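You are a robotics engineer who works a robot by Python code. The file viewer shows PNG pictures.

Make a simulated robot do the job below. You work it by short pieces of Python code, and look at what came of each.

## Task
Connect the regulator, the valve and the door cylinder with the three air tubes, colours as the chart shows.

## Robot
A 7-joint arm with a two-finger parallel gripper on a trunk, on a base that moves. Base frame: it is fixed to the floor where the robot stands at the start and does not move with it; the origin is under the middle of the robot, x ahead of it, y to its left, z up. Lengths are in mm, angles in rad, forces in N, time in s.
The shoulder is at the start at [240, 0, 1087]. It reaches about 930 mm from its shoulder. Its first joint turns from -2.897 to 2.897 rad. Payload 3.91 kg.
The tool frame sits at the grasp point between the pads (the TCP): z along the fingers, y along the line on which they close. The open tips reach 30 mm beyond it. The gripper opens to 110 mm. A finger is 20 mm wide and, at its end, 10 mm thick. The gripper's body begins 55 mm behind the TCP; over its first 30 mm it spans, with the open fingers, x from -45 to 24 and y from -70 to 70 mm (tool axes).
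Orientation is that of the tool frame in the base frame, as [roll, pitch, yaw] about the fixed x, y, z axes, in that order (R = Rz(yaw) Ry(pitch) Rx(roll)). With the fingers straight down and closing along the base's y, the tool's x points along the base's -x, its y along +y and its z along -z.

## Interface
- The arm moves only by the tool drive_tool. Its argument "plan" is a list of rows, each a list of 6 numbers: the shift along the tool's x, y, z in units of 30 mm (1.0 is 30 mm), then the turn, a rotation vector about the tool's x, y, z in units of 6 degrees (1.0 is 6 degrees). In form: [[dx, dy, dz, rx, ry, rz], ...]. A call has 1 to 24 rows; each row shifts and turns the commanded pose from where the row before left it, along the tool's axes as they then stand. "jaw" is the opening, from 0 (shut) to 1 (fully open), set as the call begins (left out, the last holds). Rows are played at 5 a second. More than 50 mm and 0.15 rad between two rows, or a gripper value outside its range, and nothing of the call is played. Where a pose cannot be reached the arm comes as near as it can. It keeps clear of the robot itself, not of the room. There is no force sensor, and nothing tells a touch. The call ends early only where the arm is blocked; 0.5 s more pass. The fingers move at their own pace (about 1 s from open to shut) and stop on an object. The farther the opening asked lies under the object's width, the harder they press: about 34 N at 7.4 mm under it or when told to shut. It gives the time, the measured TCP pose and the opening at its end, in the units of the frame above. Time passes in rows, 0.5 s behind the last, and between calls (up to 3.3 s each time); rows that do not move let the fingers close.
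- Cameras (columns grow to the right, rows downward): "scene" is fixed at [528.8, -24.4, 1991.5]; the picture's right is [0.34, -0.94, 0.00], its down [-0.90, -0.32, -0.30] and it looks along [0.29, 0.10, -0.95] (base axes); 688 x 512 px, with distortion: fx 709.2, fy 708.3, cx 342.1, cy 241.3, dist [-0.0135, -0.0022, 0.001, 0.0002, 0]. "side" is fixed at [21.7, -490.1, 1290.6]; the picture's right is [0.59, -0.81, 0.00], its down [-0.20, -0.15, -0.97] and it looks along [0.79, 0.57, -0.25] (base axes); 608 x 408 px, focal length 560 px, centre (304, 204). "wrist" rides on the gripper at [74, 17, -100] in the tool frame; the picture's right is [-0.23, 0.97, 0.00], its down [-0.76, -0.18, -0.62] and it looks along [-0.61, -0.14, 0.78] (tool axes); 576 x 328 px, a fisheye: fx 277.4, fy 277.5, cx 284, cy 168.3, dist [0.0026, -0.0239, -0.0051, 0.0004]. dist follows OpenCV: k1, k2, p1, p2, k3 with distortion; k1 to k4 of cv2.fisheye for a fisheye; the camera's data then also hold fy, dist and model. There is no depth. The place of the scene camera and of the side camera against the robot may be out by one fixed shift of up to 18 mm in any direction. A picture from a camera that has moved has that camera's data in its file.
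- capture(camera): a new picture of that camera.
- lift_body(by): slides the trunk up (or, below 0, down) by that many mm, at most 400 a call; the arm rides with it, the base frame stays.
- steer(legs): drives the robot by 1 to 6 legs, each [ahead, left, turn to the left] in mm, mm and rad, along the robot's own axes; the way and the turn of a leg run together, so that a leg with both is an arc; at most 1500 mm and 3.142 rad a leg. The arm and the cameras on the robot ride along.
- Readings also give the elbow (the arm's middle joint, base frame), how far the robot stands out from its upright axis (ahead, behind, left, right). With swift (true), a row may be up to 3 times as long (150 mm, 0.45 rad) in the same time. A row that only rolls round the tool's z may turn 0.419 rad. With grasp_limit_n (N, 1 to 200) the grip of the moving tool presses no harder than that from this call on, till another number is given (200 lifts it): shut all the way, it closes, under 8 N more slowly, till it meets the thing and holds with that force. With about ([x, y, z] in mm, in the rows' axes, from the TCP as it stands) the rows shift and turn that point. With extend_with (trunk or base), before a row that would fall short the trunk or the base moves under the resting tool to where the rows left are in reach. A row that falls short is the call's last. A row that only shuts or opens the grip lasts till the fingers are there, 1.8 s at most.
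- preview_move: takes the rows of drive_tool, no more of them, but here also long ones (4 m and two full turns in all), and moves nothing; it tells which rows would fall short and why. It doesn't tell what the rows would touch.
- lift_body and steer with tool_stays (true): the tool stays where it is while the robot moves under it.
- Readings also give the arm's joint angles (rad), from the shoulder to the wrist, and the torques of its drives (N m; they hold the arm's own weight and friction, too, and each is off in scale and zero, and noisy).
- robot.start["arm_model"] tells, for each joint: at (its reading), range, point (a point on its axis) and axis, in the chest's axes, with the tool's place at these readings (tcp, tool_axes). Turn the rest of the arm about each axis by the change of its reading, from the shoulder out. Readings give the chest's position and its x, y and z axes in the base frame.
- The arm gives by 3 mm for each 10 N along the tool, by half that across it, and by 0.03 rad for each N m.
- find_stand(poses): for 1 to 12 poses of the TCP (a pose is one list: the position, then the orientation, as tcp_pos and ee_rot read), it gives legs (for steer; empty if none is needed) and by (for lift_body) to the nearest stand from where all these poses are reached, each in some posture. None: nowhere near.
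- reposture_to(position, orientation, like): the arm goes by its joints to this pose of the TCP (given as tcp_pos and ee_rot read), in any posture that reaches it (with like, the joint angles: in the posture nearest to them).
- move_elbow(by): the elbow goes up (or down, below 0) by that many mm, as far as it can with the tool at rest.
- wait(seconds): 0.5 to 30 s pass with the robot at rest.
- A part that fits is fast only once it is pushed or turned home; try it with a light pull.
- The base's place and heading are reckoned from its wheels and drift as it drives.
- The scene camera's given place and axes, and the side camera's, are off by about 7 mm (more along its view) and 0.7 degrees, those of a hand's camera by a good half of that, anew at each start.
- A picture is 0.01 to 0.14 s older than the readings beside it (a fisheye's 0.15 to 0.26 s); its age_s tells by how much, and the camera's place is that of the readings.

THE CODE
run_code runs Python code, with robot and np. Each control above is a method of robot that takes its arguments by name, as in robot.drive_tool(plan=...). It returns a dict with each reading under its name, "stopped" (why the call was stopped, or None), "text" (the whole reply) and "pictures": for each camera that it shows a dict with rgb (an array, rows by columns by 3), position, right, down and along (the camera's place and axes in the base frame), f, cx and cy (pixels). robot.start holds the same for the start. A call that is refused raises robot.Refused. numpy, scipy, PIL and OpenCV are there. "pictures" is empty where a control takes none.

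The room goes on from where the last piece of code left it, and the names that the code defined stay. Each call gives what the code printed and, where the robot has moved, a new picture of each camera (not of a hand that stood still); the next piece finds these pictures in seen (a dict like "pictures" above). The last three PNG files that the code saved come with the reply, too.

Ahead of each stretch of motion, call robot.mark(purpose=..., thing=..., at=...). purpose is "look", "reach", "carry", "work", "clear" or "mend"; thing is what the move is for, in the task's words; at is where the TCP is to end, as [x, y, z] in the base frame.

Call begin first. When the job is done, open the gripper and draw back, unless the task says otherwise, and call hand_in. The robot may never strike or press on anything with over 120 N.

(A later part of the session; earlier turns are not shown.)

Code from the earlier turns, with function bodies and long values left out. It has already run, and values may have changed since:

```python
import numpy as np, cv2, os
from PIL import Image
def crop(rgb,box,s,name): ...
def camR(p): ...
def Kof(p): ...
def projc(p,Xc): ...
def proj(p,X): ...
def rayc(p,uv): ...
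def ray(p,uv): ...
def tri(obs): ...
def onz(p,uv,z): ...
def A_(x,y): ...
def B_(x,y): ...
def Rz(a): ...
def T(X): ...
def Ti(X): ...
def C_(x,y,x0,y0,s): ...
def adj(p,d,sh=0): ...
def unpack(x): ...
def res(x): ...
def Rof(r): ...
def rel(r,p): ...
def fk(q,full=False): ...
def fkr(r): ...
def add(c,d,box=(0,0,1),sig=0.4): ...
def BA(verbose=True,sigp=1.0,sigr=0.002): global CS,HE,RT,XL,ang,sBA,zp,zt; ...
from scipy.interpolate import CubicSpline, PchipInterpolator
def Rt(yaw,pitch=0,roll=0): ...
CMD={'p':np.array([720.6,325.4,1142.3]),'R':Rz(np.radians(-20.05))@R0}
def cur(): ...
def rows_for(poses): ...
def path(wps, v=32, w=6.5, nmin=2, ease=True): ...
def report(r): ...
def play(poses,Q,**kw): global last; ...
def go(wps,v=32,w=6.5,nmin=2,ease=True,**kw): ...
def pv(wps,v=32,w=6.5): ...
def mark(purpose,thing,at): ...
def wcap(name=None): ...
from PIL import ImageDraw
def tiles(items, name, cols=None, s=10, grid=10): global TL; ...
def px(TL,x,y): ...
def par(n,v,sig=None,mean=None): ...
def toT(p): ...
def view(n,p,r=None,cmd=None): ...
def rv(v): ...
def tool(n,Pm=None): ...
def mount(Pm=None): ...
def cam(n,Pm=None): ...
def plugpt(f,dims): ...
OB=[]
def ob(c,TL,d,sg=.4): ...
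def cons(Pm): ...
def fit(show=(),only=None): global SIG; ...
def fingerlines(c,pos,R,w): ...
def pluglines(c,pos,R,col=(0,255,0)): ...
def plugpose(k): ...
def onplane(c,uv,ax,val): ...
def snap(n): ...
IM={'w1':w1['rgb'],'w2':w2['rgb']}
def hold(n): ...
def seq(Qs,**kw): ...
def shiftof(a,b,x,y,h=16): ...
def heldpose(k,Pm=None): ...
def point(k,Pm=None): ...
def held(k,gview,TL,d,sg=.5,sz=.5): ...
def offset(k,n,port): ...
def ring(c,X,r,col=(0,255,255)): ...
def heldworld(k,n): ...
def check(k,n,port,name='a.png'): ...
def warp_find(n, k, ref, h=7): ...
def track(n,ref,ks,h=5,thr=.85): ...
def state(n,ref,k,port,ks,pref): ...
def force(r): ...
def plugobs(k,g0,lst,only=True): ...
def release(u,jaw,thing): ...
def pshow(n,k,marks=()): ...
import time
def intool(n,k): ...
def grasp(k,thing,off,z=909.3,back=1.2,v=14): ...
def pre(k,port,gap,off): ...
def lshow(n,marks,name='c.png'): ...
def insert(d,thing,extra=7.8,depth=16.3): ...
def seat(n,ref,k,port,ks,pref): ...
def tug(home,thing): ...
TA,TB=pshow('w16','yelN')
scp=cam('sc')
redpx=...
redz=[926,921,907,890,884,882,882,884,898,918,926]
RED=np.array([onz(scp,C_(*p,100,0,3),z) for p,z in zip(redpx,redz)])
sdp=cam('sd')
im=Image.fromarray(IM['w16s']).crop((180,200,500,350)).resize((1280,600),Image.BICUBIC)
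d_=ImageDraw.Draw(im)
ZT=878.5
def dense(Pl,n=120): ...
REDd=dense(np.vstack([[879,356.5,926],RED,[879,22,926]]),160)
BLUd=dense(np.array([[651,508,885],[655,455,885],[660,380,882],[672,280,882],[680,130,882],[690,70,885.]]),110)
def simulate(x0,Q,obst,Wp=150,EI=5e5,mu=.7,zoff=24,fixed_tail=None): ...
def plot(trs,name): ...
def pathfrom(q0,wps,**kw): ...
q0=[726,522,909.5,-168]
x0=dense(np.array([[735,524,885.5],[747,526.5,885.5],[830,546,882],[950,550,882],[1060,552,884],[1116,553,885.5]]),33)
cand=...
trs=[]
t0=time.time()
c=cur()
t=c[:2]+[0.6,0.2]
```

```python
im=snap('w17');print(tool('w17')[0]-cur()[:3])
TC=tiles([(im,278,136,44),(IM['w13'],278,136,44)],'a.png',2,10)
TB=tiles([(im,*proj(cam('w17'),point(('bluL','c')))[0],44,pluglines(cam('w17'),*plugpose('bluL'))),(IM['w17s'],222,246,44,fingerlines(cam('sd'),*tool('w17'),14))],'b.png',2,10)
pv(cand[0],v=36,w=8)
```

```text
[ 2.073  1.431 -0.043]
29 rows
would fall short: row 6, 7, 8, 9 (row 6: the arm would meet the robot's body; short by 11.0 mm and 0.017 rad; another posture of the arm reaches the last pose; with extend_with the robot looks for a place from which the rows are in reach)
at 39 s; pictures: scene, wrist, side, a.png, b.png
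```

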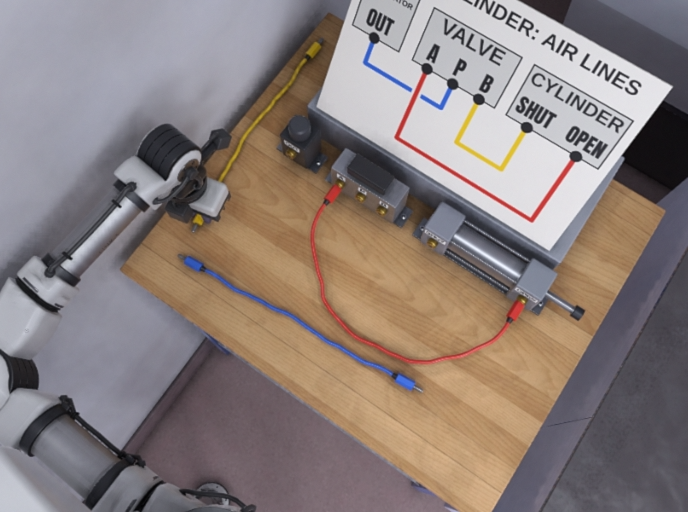

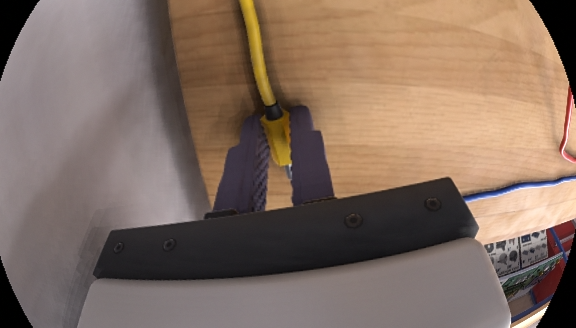

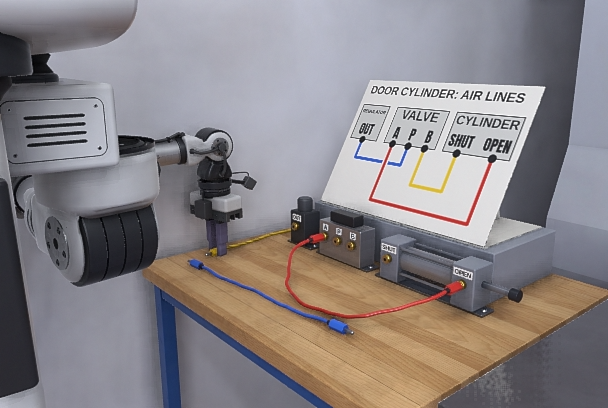

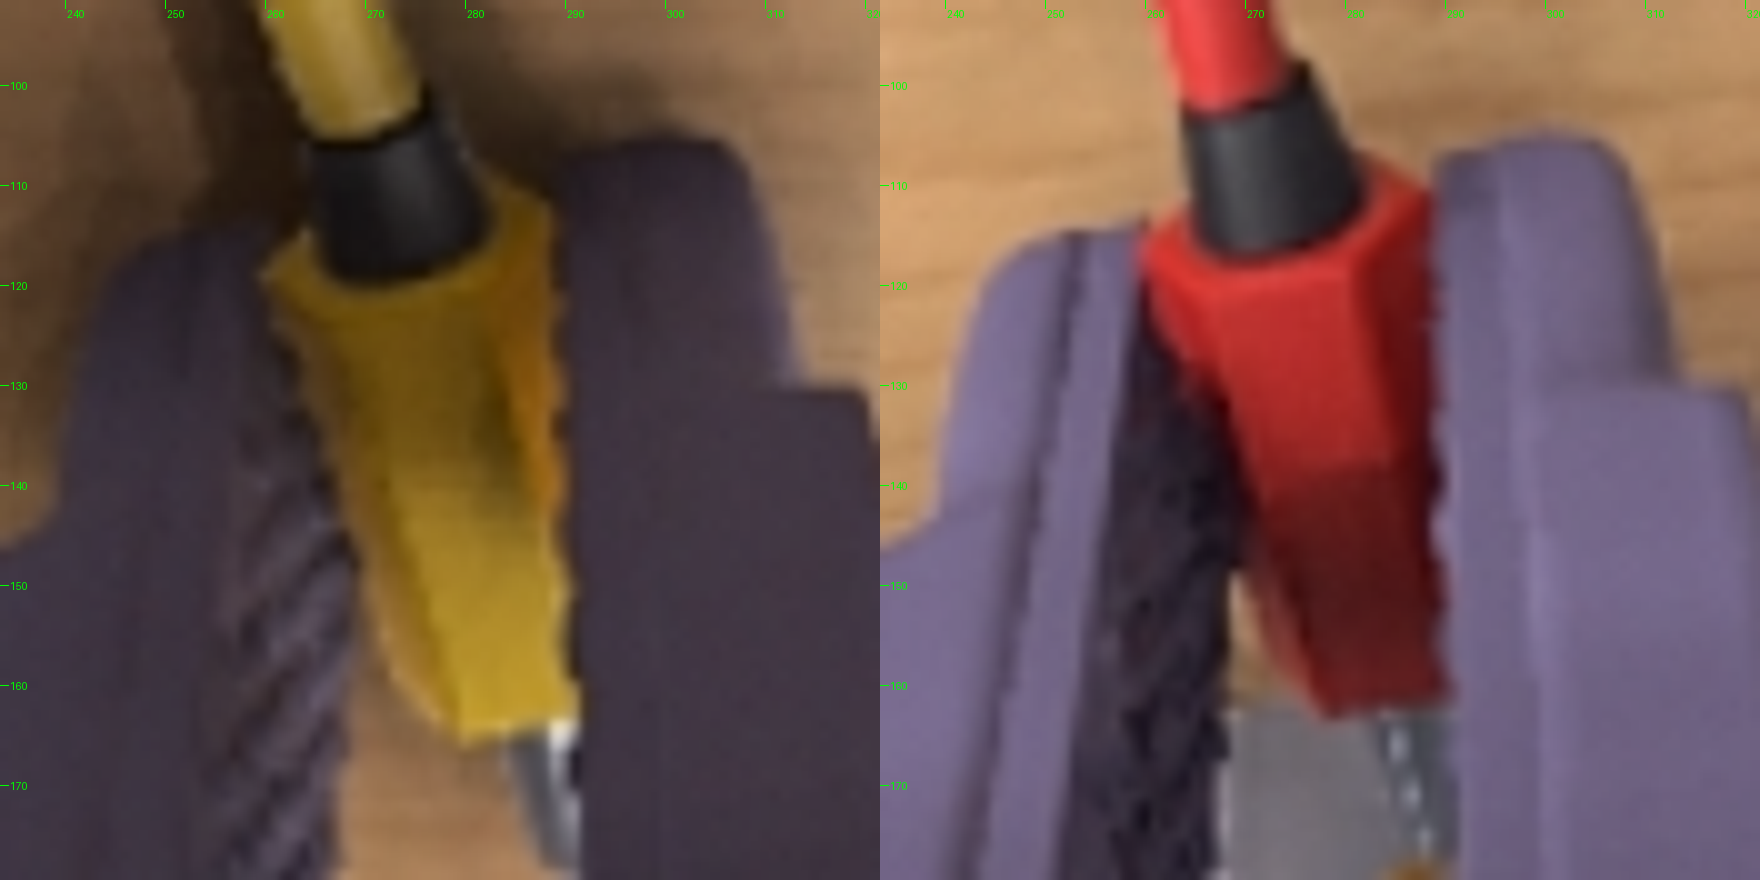

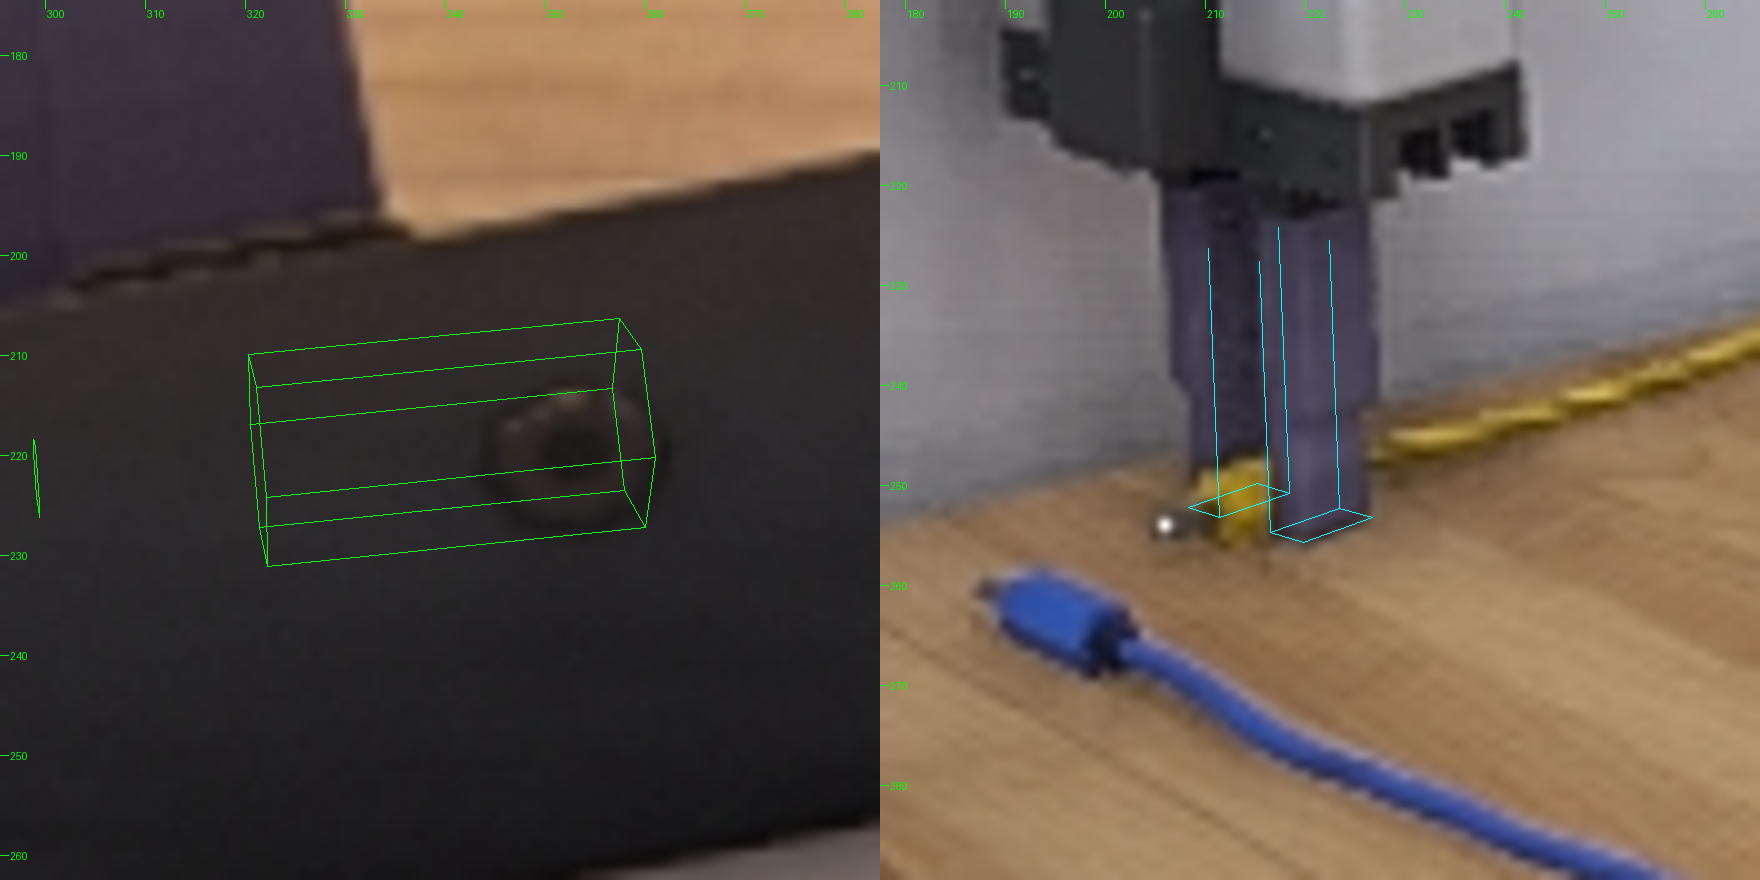

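```python
held('yelN','w17',TC,{'r3':(260,274),'r2':(333,320),'r1':(482,288),'r0':(553,210),'f2':(461,744),'f3':(391,680)},sz=.7)
fit(['H_yelN'],only=['H_yelN','v_w17'])
tS=pre('yelN','SHUT',4.5,[1.2,1.6,-.3]);print(tS)
cand=[[[700,500,965,-166],[630,430,1040,-152],[580,340,1050,-125],[610,245,1030,-90],[720,185,985,-35],[800,180,955,-5],[*tS,0]],
      [[705,505,965,-166],[640,445,1050,-155],[585,355,1070,-130],[600,260,1050,-95],[715,185,990,-38],[800,180,955,-5],[*tS,0]],
      [[700,500,960,-166],[625,435,1020,-154],[565,340,1030,-127],[595,240,1015,-90],[715,183,980,-36],[800,180,955,-5],[*tS,0]]]
trs=[]
for w_ in cand:
    pv(w_,v=36,w=8)
    Q=pathfrom(cur(),w_,v=36,w=8)
    tr=simulate(x0,Q,np.vstack([REDd,BLUd]));trs.append(tr);x=tr[-1];print(len(Q),x[-3],np.degrees(np.arctan2(*(x[-1]-x[-4])[1::-1])))
plot(trs,'a.png')
```

```text
cost 120.4 dof 601
  big sc e2 [ 0.754 -1.597]
  big tool ('fing', 1, -1, 68.2) [0.483 0.916]
H_yelN [-4.304 -0.164 23.959  0.03   0.001  0.002] +- [0.455 0.172 0.692 0.024 0.015 0.007]
[839.151 180.938 950.815]
27 rows
every row is in reach
28 [821.894 475.789 885.519] 57.6881282502214
28 rows
every row is in reach
29 [815.087 475.236 885.537] 58.53823985941564
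27 rows
every row is in reach
28 [813.191 476.175 885.519] 58.84399725528074
at 39 s; pictures: scene, wrist, side
```

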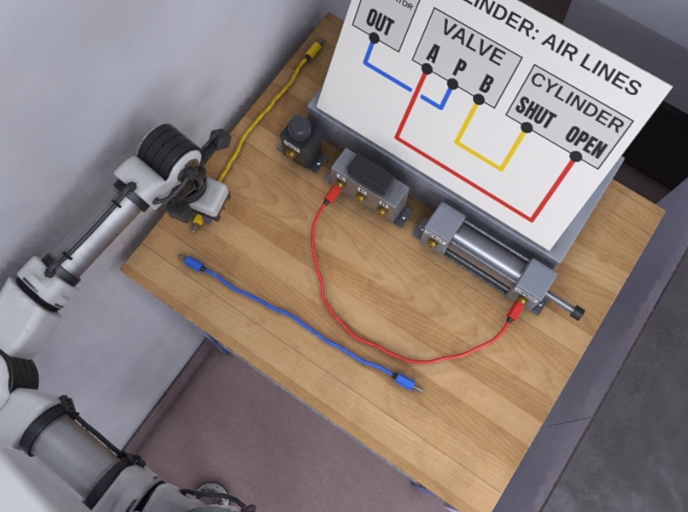

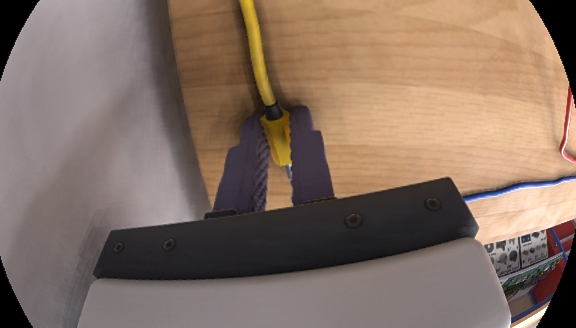

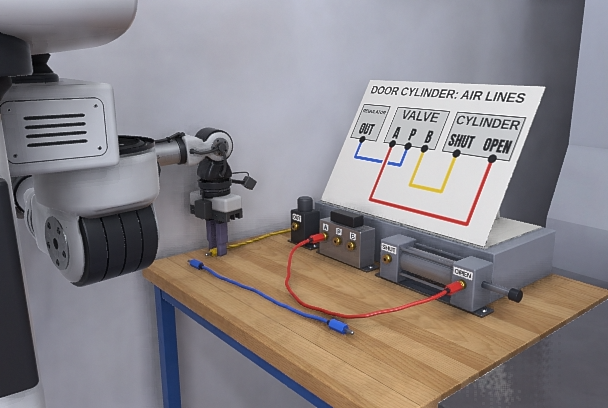

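```python
w_=[[703,503,962,-160],[628,437,1030,-141],[562,345,1045,-117],[585,242,1030,-88],[705,183,988,-42],[795,180,956,-8],[*tS,0]]
pv(w_,v=43,w=8.5)
Q=pathfrom(cur(),w_,v=43,w=8.5);print(Q)
trs=[]
for Wp,EI in((150,5e5),(300,3e5),(80,7e5)):
    tr=simulate(x0,Q,np.vstack([REDd,BLUd]),Wp=Wp,EI=EI);trs.append(tr);x=tr[-1];print(len(Q),x[-3],np.degrees(np.arctan2(*(x[-1]-x[-4])[1::-1])))
plot(trs,'a.png')
```

```text
24 rows
every row is in reach
[[ 726.438  521.184  909.9   -168.   ]
 [ 721.712  517.734  923.519 -166.194]
 [ 708.746  507.622  952.489 -161.791]
 [ 687.34   490.445  982.526 -155.772]
 [ 662.626  469.986 1007.613 -149.917]
 [ 636.134  445.529 1026.428 -143.329]
 [ 608.699  416.877 1035.581 -135.628]
 [ 581.702  386.938 1041.465 -127.935]
 [ 563.688  355.769 1044.723 -119.877]
 [ 563.051  324.892 1044.226 -111.818]
 [ 568.164  292.178 1040.6   -103.76 ]
 [ 576.139  262.504 1035.299  -95.701]
 [ 585.426  241.302 1029.767  -87.642]
 [ 598.843  226.019 1023.83   -79.584]
 [ 618.132  212.055 1016.82   -71.525]
 [ 641.187  200.081 1009.111  -63.467]
 [ 665.902  190.77  1001.077  -55.408]
 [ 690.17   184.795  993.091  -47.349]
 [ 711.894  182.584  985.443  -39.291]
 [ 730.683  181.508  977.488  -31.232]
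 [ 749.277  180.688  969.437  -23.174]
 [ 770.754  180.164  961.833  -15.115]
 [ 798.949  180.019  955.318   -7.057]
 [ 827.318  180.62   951.944   -1.905]
 [ 839.151  180.938  950.815   -0.   ]]
25 [796.641 480.826 885.525] 63.8289243295753
25 [814.733 476.755 885.561] 51.41896915756598
25 [782.556 478.496 885.529] 65.9069939201228
at 39 s; pictures: scene, wrist, side
```

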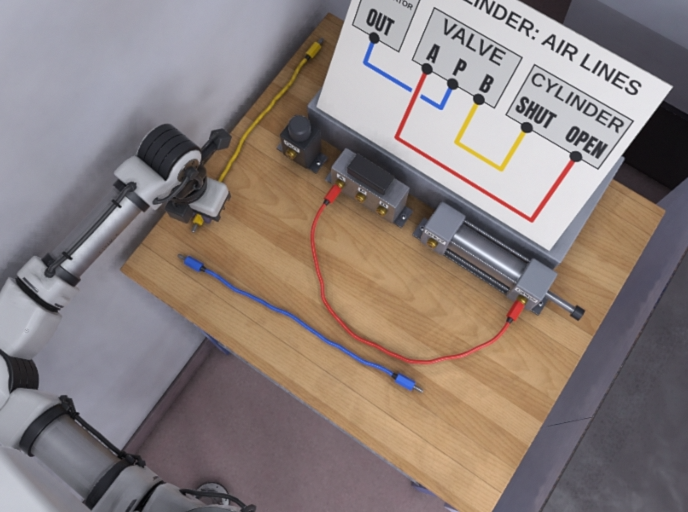

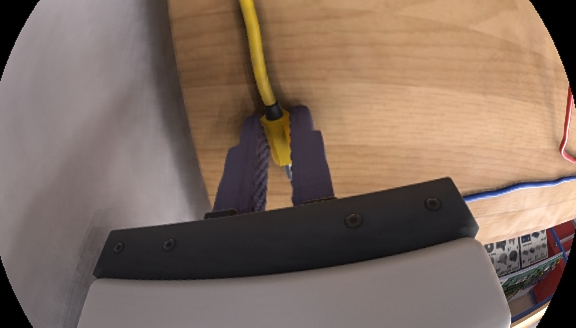

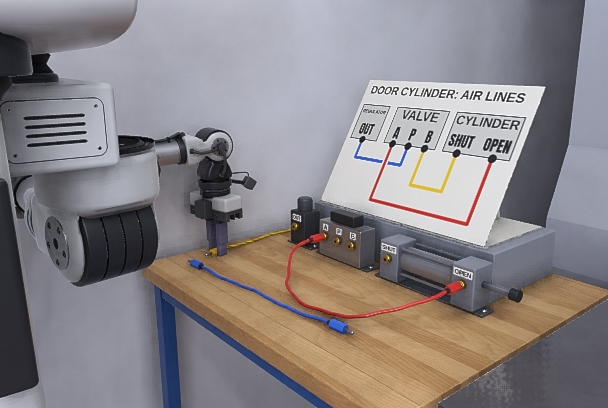

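```python
tS=pre('yelN','SHUT',8,[1.2,1.6,-.3]);w_[-1]=[*tS,0];w_[-2]=[793,180,956,-8]
mark('carry','yellow air tube to cylinder port SHUT',tS)
r=go(w_,v=43,w=8.5)
```

```text
t 44.8 stopped None cmd [835.651 180.938 950.815   0.   ] tcp [837.516 180.219 950.2  ] fk [836.894 180.318 949.116] rot err [-0.003 -0.003 -0.   ] w 14.3
  q [-1.094, 1.847, 1.588, 1.909, -1.822, -1.463, -0.888] tau [0.18, 15.02, -7.78, -2.62, -0.06, -0.06, -0.02] elbow [ 583.05   437.456 1183.   ] chest z 1085.7
at 45 s; pictures: scene, wrist, side
```

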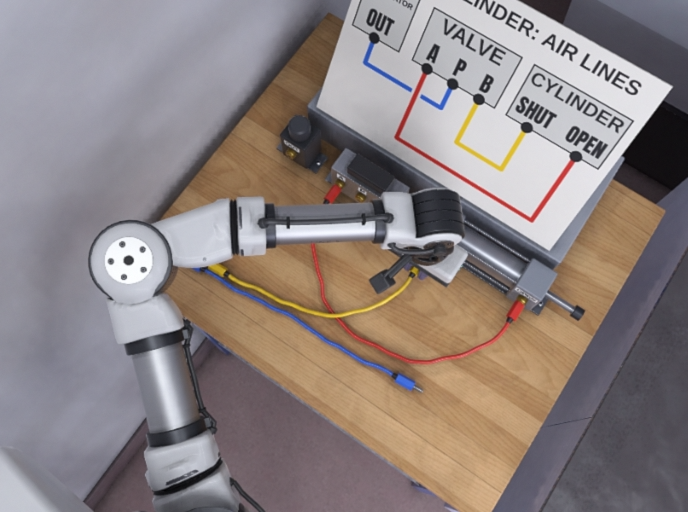

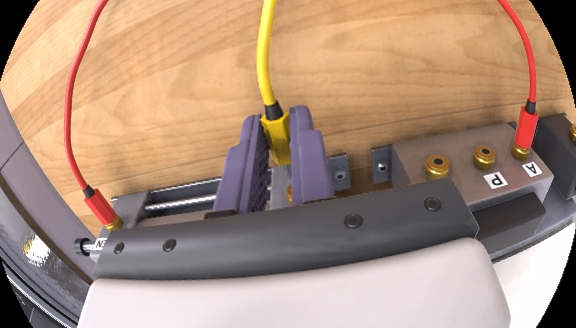

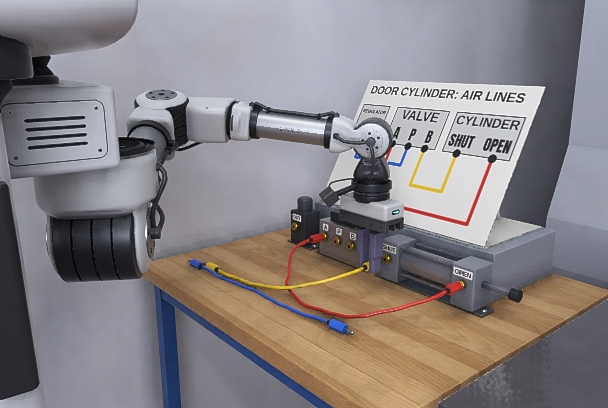

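```python
im=snap('w18')
offset('yelN','w18','SHUT');check('yelN','w18','SHUT');TB=lshow('w18',['hSHUT','hOPEN','hB','hP','hOUT','scrc','scr2'])
```

```text
tip [871.961 180.914 925.757] hole [879.35  182.309 926.533] hole-tip [7.389 1.395 0.776] axis yaw/pitch -0.09759538588558805 0.1263806298487334 fixture yaw [0.006]
['hSHUT', 'hOPEN', 'hB', 'hP', 'hOUT', 'scrc', 'scr2']
at 45 s; pictures: a.png, b.png, c.png
```

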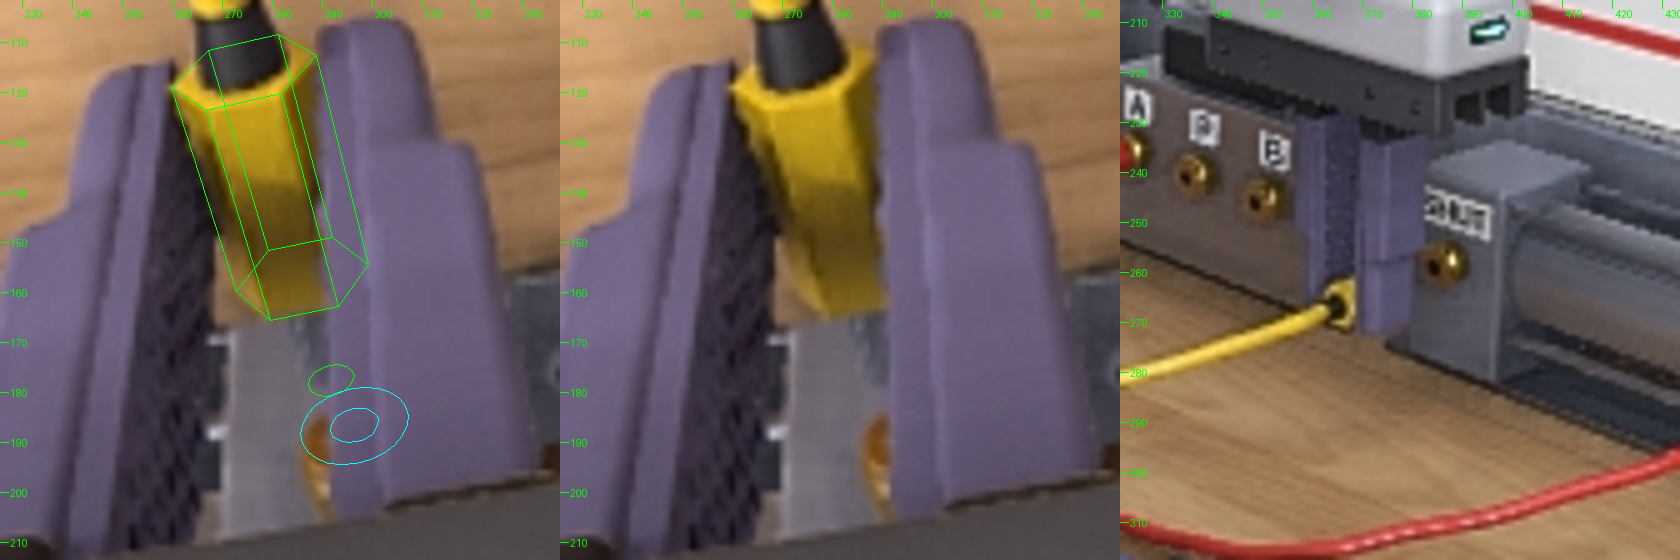

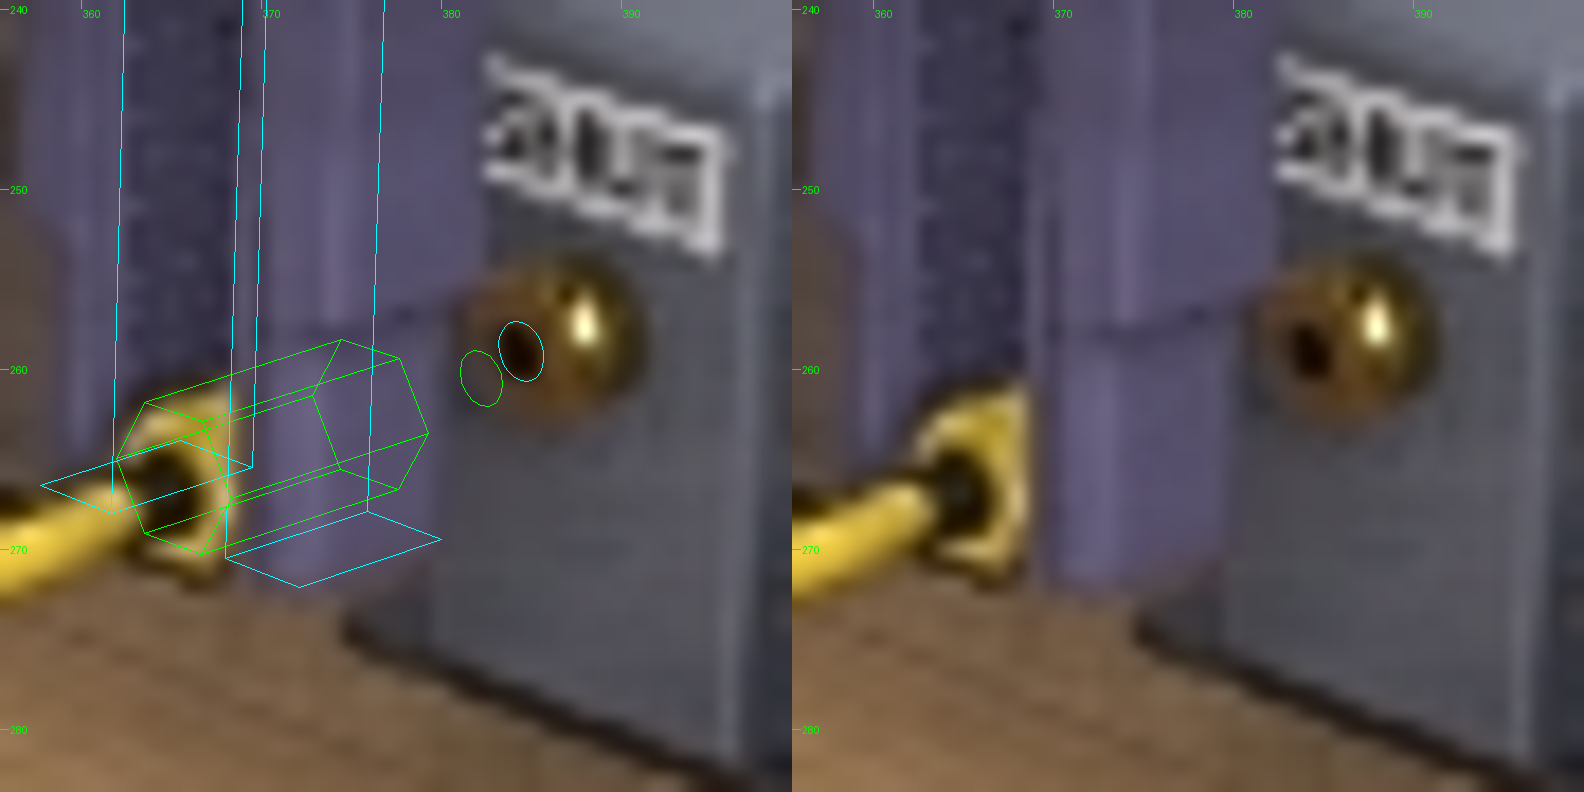

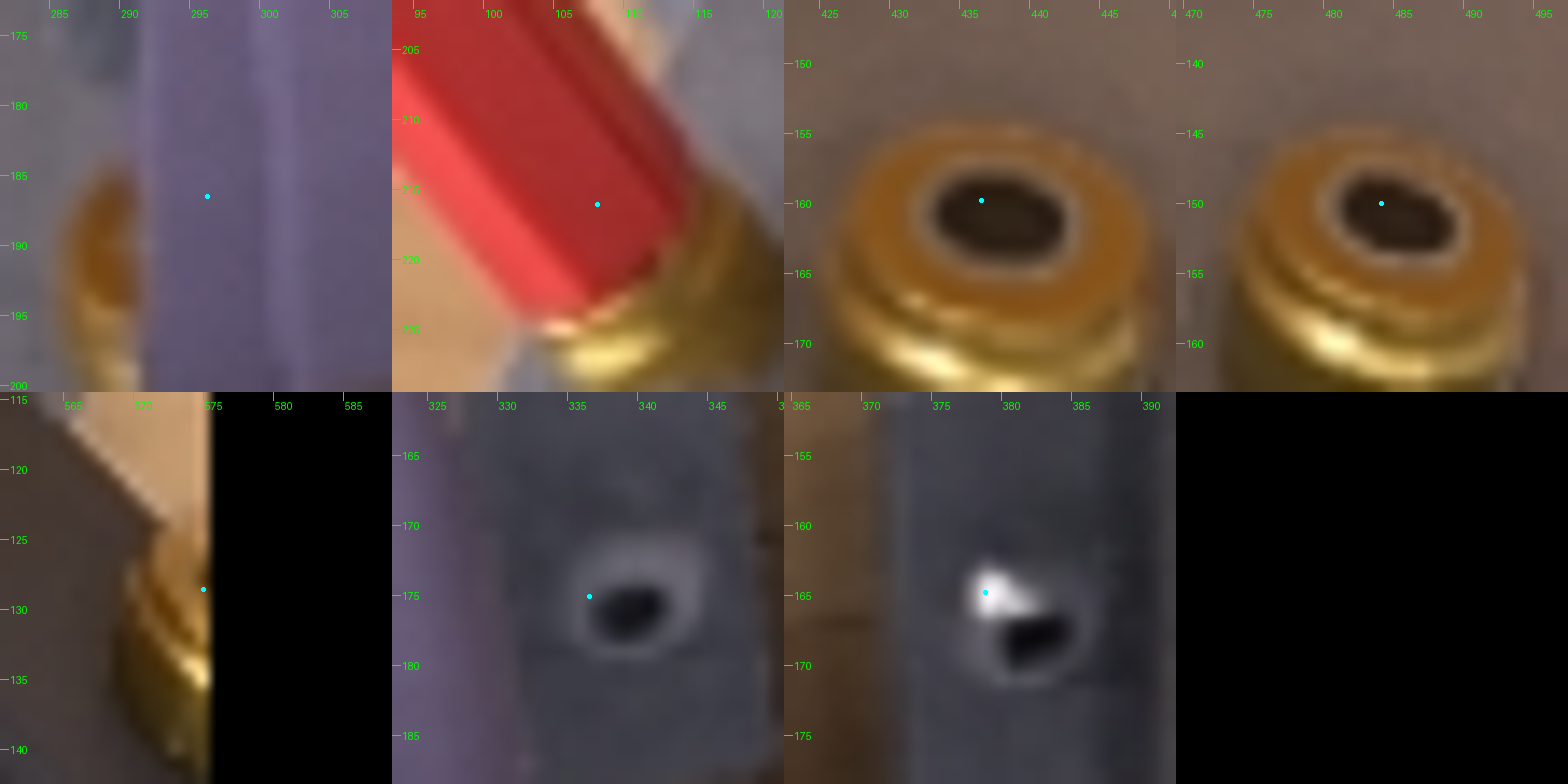

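```python
ob('w18',TB,{'hB':(1000,219),'hP':(1399,214)},.25);ob('w18',TB,{'scrc':(630,613),'scr2':(1034,638)},.4)
OB.append(('w18','hSHUT',np.array([296.7,187.9]),.7))
OB[:]=[o for o in OB if not(o[0] in('sc','sd') and o[1] in('scr2','scr1','scr3'))]
fit(['v_w18','H_yelN','L_hSHUT','L_hB','L_hP']);print(tool('w18')[0]-cur()[:3]);d=offset('yelN','w18','SHUT');check('yelN','w18','SHUT')
```

```text
cost 124.9 dof 372
  big sc e2 [ 0.755 -1.606]
  big tool ('fing', 1, -1, 68.2) [0.442 0.922]
v_w18 [-0.409 -0.22  -0.499 -0.001  0.001 -0.001] +- [0.379 0.348 0.422 0.002 0.002 0.002]
H_yelN [-4.279 -0.128 23.868  0.031  0.002  0.002] +- [0.553 0.19  1.026 0.024 0.015 0.007]
L_hSHUT [879.411 182.421 926.858] +- [0.39  0.344 0.856]
L_hB [879.144 277.036 926.873] +- [0.36  0.293 0.855]
L_hP [879.124 317.739 926.837] +- [0.413 0.455 0.866]
[ 1.33  -0.079 -1.677]
tip [871.51  180.667 925.287] hole [879.411 182.421 926.858] hole-tip [7.901 1.754 1.571] axis yaw/pitch -0.16046589857209462 0.018742912104375894 fixture yaw [0.026]
at 45 s; pictures: a.png, b.png
```

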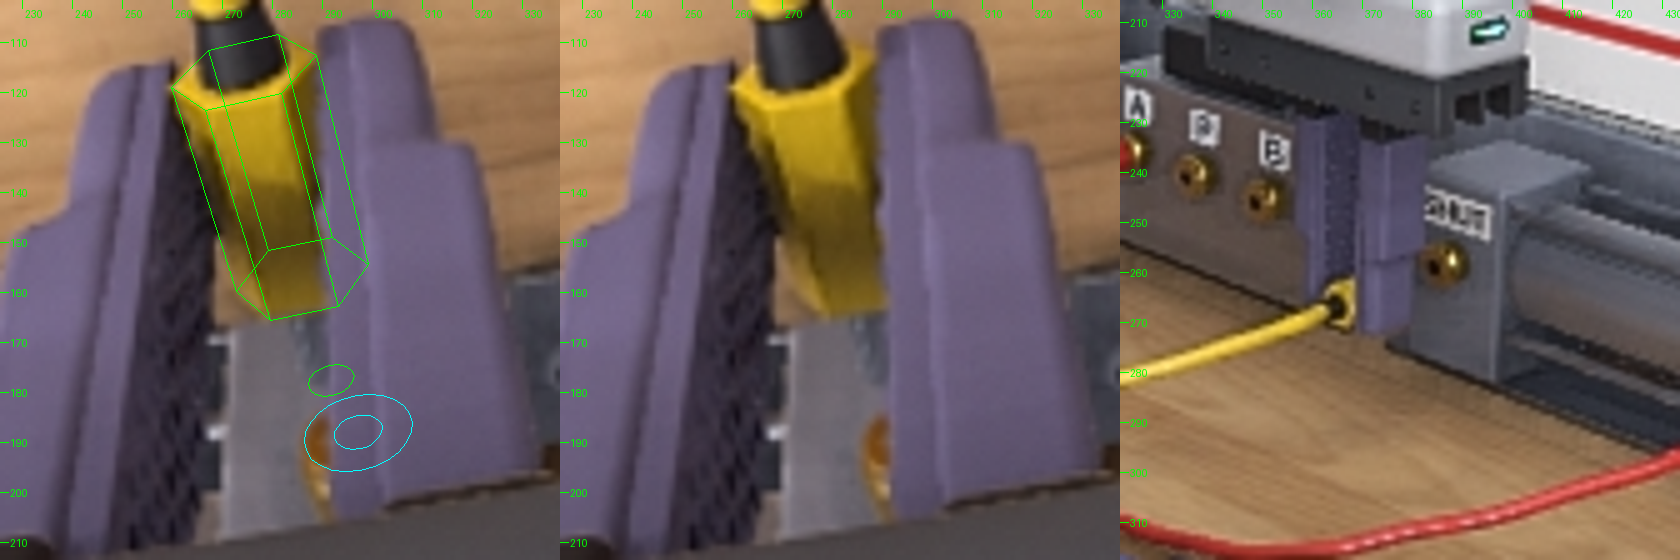

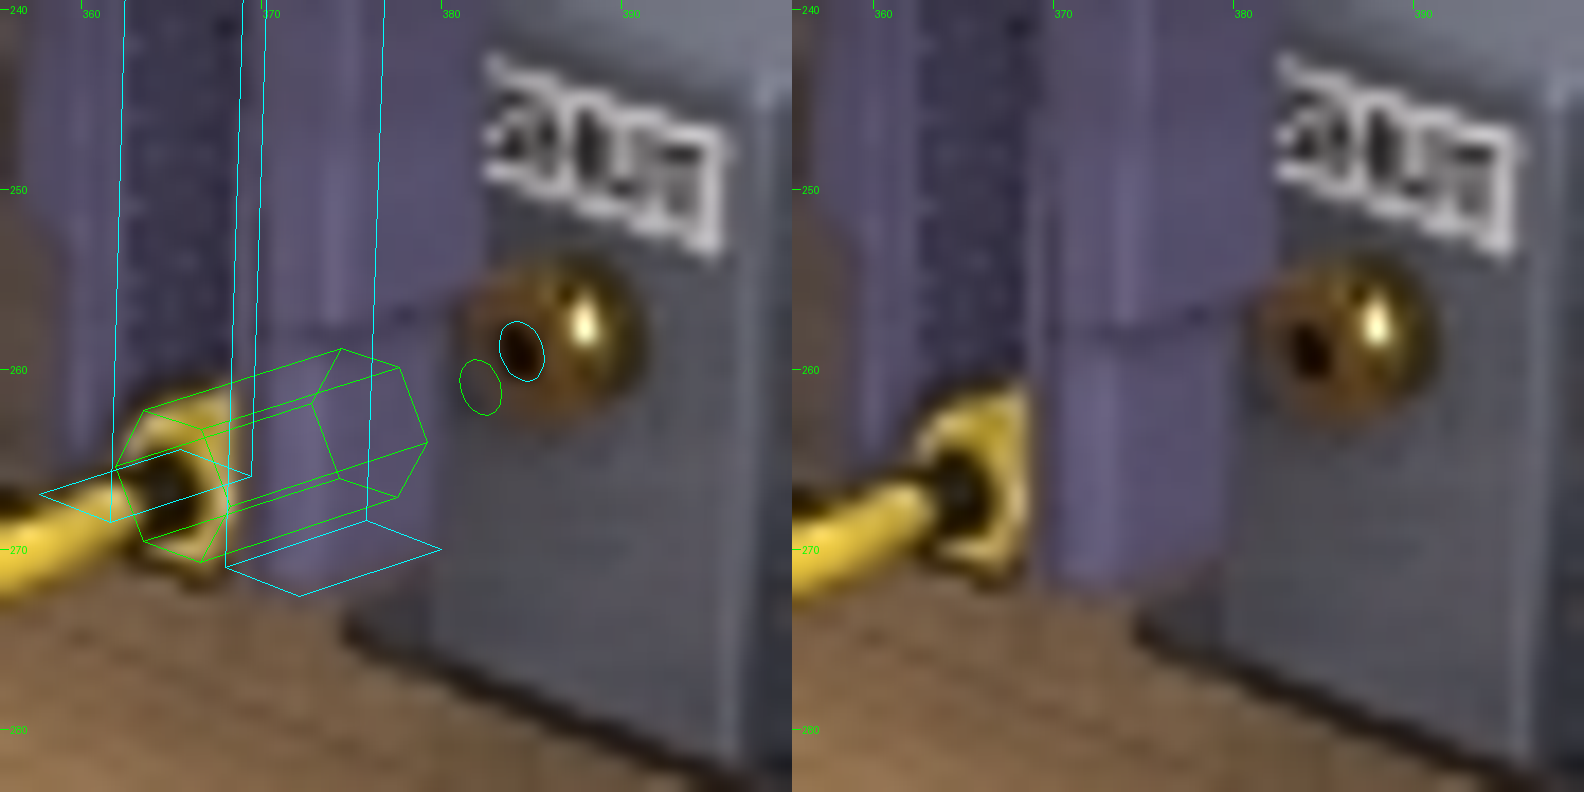

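```python
def creep(d,thing):
    c=cur();t=c[:3]+d;mark('carry',thing,t)
    return seq([[*(c[:3]+np.array(d)*[.5,.8,.8]),c[3]],[*(c[:3]+np.array(d)*[.9,1,1]),c[3]],[*t,c[3]]])
r=creep([5.4,1.1,1.0],'yellow air tube to cylinder port SHUT')
```

```text
t 45.6 stopped None cmd [841.051 182.038 951.815   0.   ] tcp [842.529 182.38  949.9  ] fk [842.706 182.757 950.424] rot err [ 0.001 -0.001  0.002] w 14.3
  q [-1.086, 1.843, 1.588, 1.883, -1.826, -1.473, -0.871] tau [-0.07, 14.7, -8.2, -2.13, -0.03, -0.03, -0.05] elbow [ 583.583  435.839 1179.2  ] chest z 1085.7
at 46 s; pictures: scene, wrist, side
```

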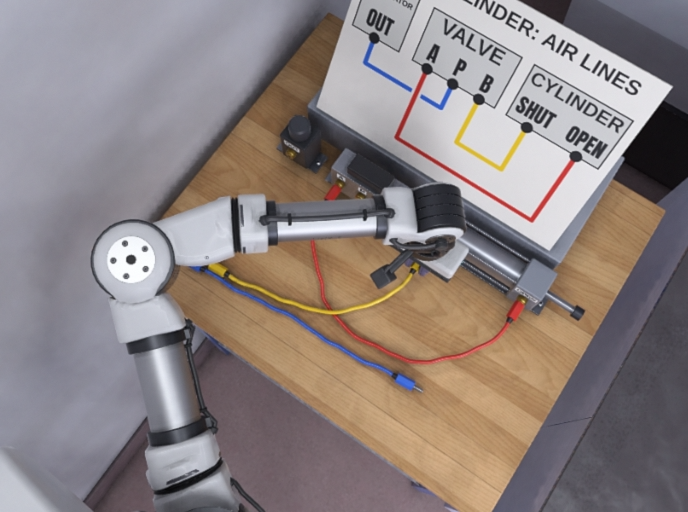

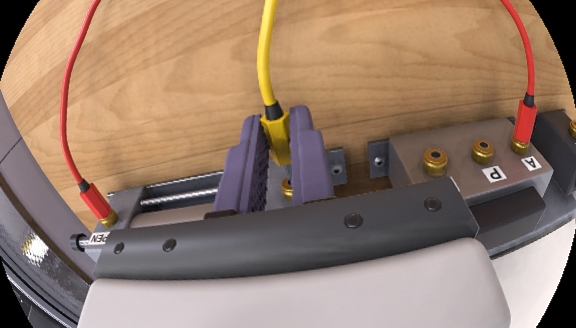

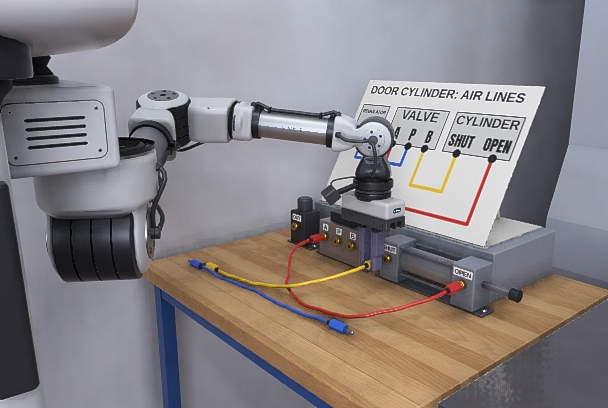

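```python
def align(n,ref,k,port,ks):
    im=snap(n);track(n,ref,ks);fit(only=['v_'+n]);print('tool-cmd',tool(n)[0]-cur()[:3]);d=offset(k,n,port);check(k,n,port);return d
d=align('w19','w18','yelN','SHUT',['hB','hP','scrc','scr2'])
```

```text
hB 0.994 [435.313 154.425] [-0.261  0.429]
hP 0.991 [483.587 144.362] [-0.674  0.275]
scrc 0.984 [336.023 170.895] [-0.039  0.069]
scr2 0.979 [379.259 162.666] [-0.5 -0.1]
cost 127.4 dof 631
  big sc e2 [ 0.755 -1.606]
  big tool ('fing', 1, -1, 68.2) [0.442 0.922]
tool-cmd [ 1.172  1.066 -1.444]
tip [876.707 182.878 926.455] hole [879.411 182.421 926.858] hole-tip [ 2.705 -0.457  0.403] axis yaw/pitch -0.1991325132787653 -0.08844149935019537 fixture yaw [0.026]
at 46 s; pictures: a.png, b.png
```

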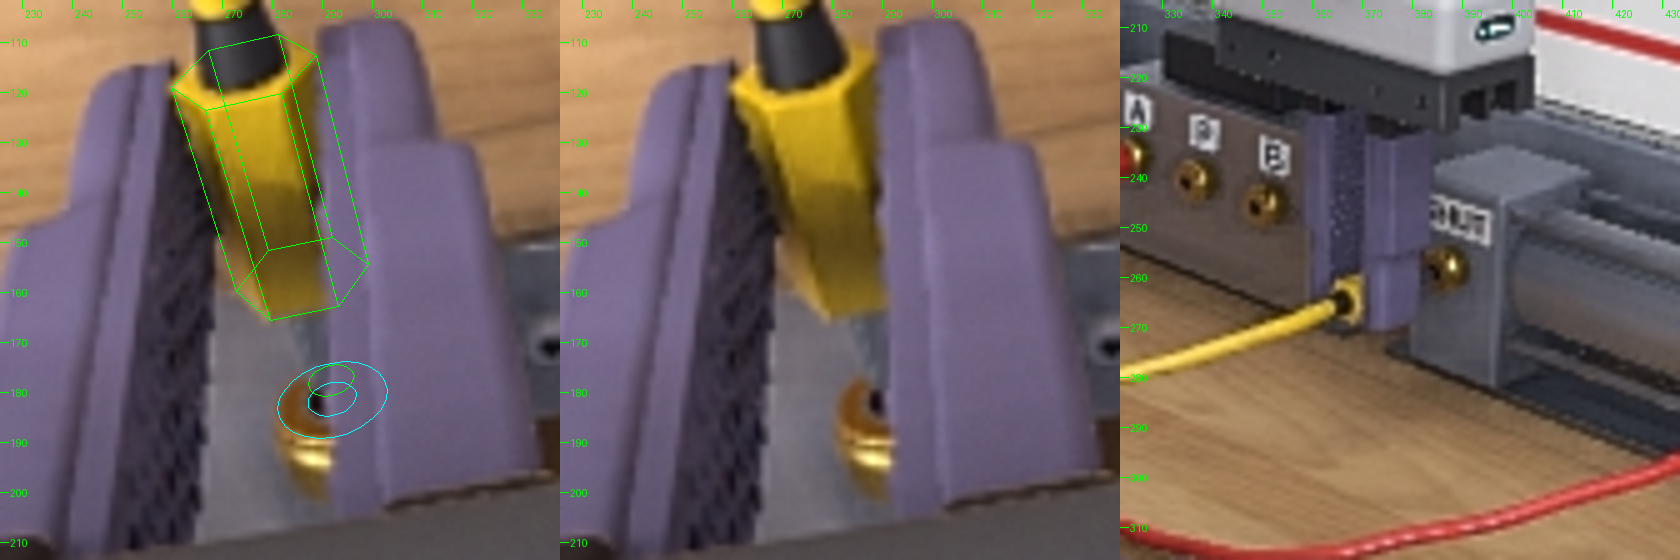

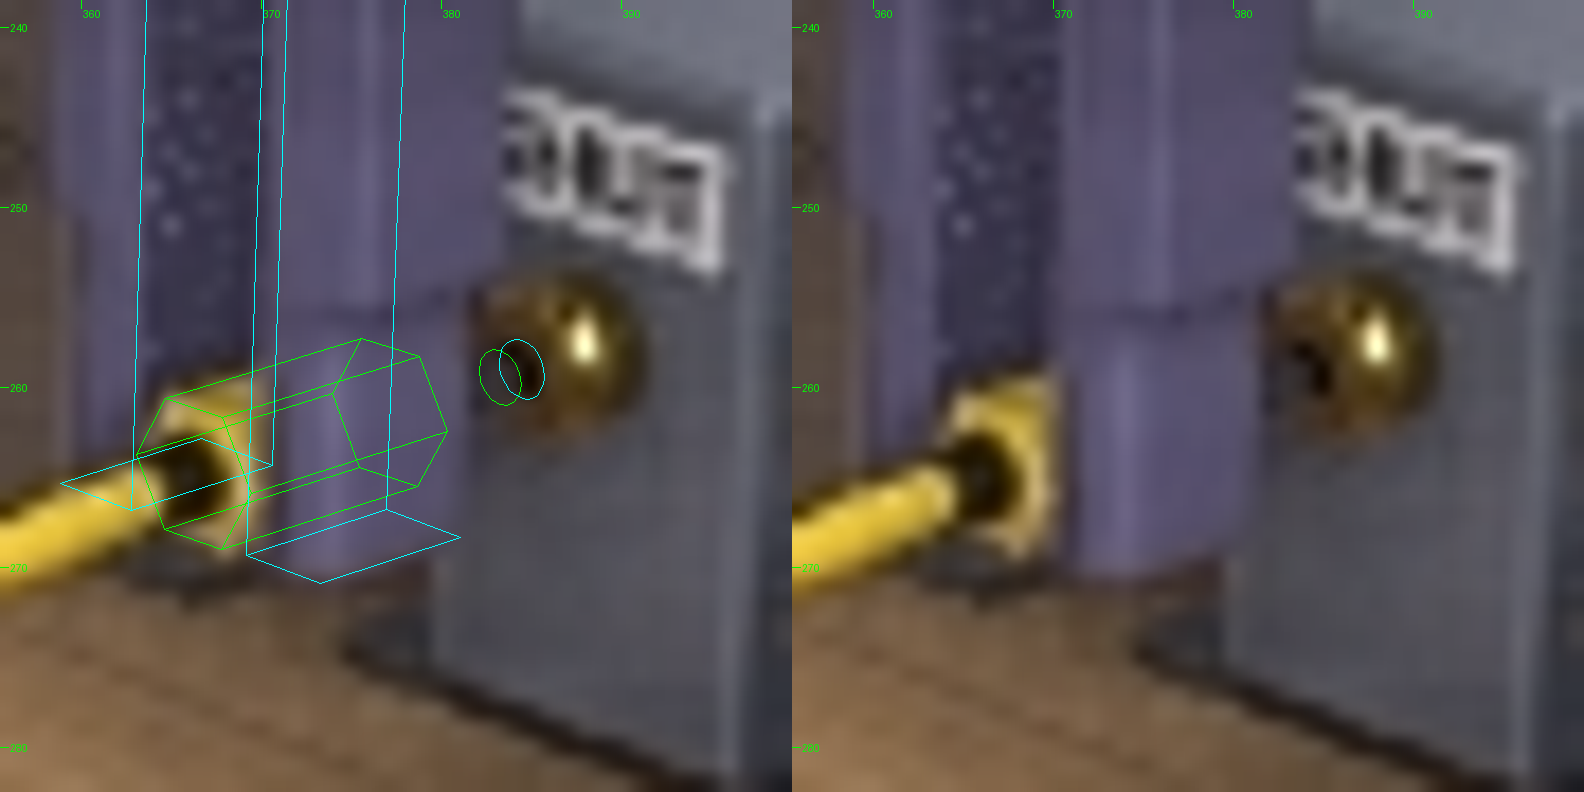

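```python
home=insert([2.7,-.3,.3],'yellow air tube into cylinder port SHUT')
```

```text
t 46.9 stopped None cmd [851.251 181.738 952.115   0.   ] tcp [850.374 181.673 952.1  ] fk [850.144 181.784 951.157] rot err [-0.002  0.006  0.003] w 14.3
  q [-1.065, 1.852, 1.6, 1.85, -1.838, -1.473, -0.852] tau [-0.05, 16.41, -10.36, -3.17, 0.62, 0.72, -0.06] elbow [ 590.101  433.123 1181.4  ] chest z 1085.2
force [ 4.098 -0.591]
t 48.1 stopped None cmd [867.851 181.738 952.115   0.   ] tcp [861.209 182.174 952.6  ] fk [860.681 181.421 951.622] rot err [-0.001  0.02   0.004] w 14.3
  q [-1.033, 1.84, 1.607, 1.792, -1.841, -1.494, -0.827] tau [0.57, 17.34, -10.92, -8.63, 3.41, 3.52, 0.07] elbow [ 601.098  426.011 1181.7  ] chest z 1085.4
force [21.306 -1.274]
at 48 s; pictures: scene, wrist, side
```

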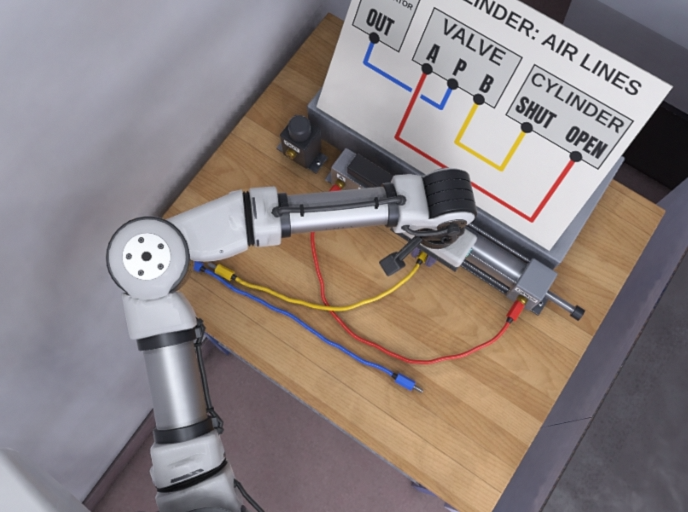

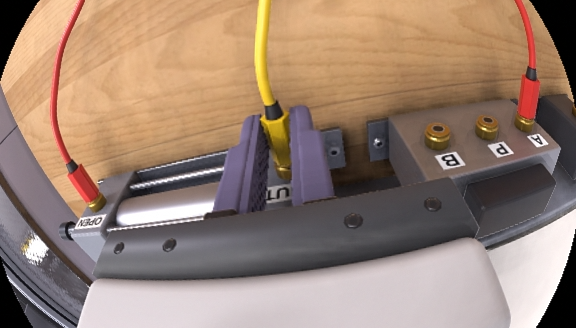

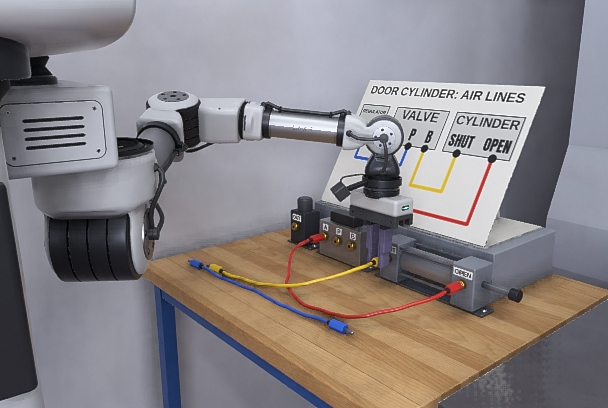

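```python
seat('w20','w19','yelN','SHUT',['hB','hP','scrc','scr2'],'w19')
TA=tiles([(IM['w20c'],210,268,32),(IM['w20s'],208,266,32)],'b.png',2,13)
```

```text
hB 0.983 [437.758 128.288] [ 0.103 -0.01 ]
hP 0.973 [487.747 119.498] [-0.156 -0.109]
scrc 0.948 [333.574 152.221] [-0.267 -0.627]
scr2 0.99 [378.807 143.69 ] [-0.727 -0.743]
plug shift [-0.172 -0.151]
cost 147.4 dof 648
  big sc e2 [ 0.755 -1.606]
  big tool ('fing', 1, -1, 68.2) [0.442 0.922]
tool-cmd [-5.954  1.118 -0.4  ]
tip [895.876 182.598 927.088] hole [879.411 182.421 926.858] hole-tip [-16.465  -0.177  -0.229] axis yaw/pitch -0.2697614262774919 -1.279306241698812 fixture yaw [0.026]
at 48 s; pictures: a.png, b.png
```

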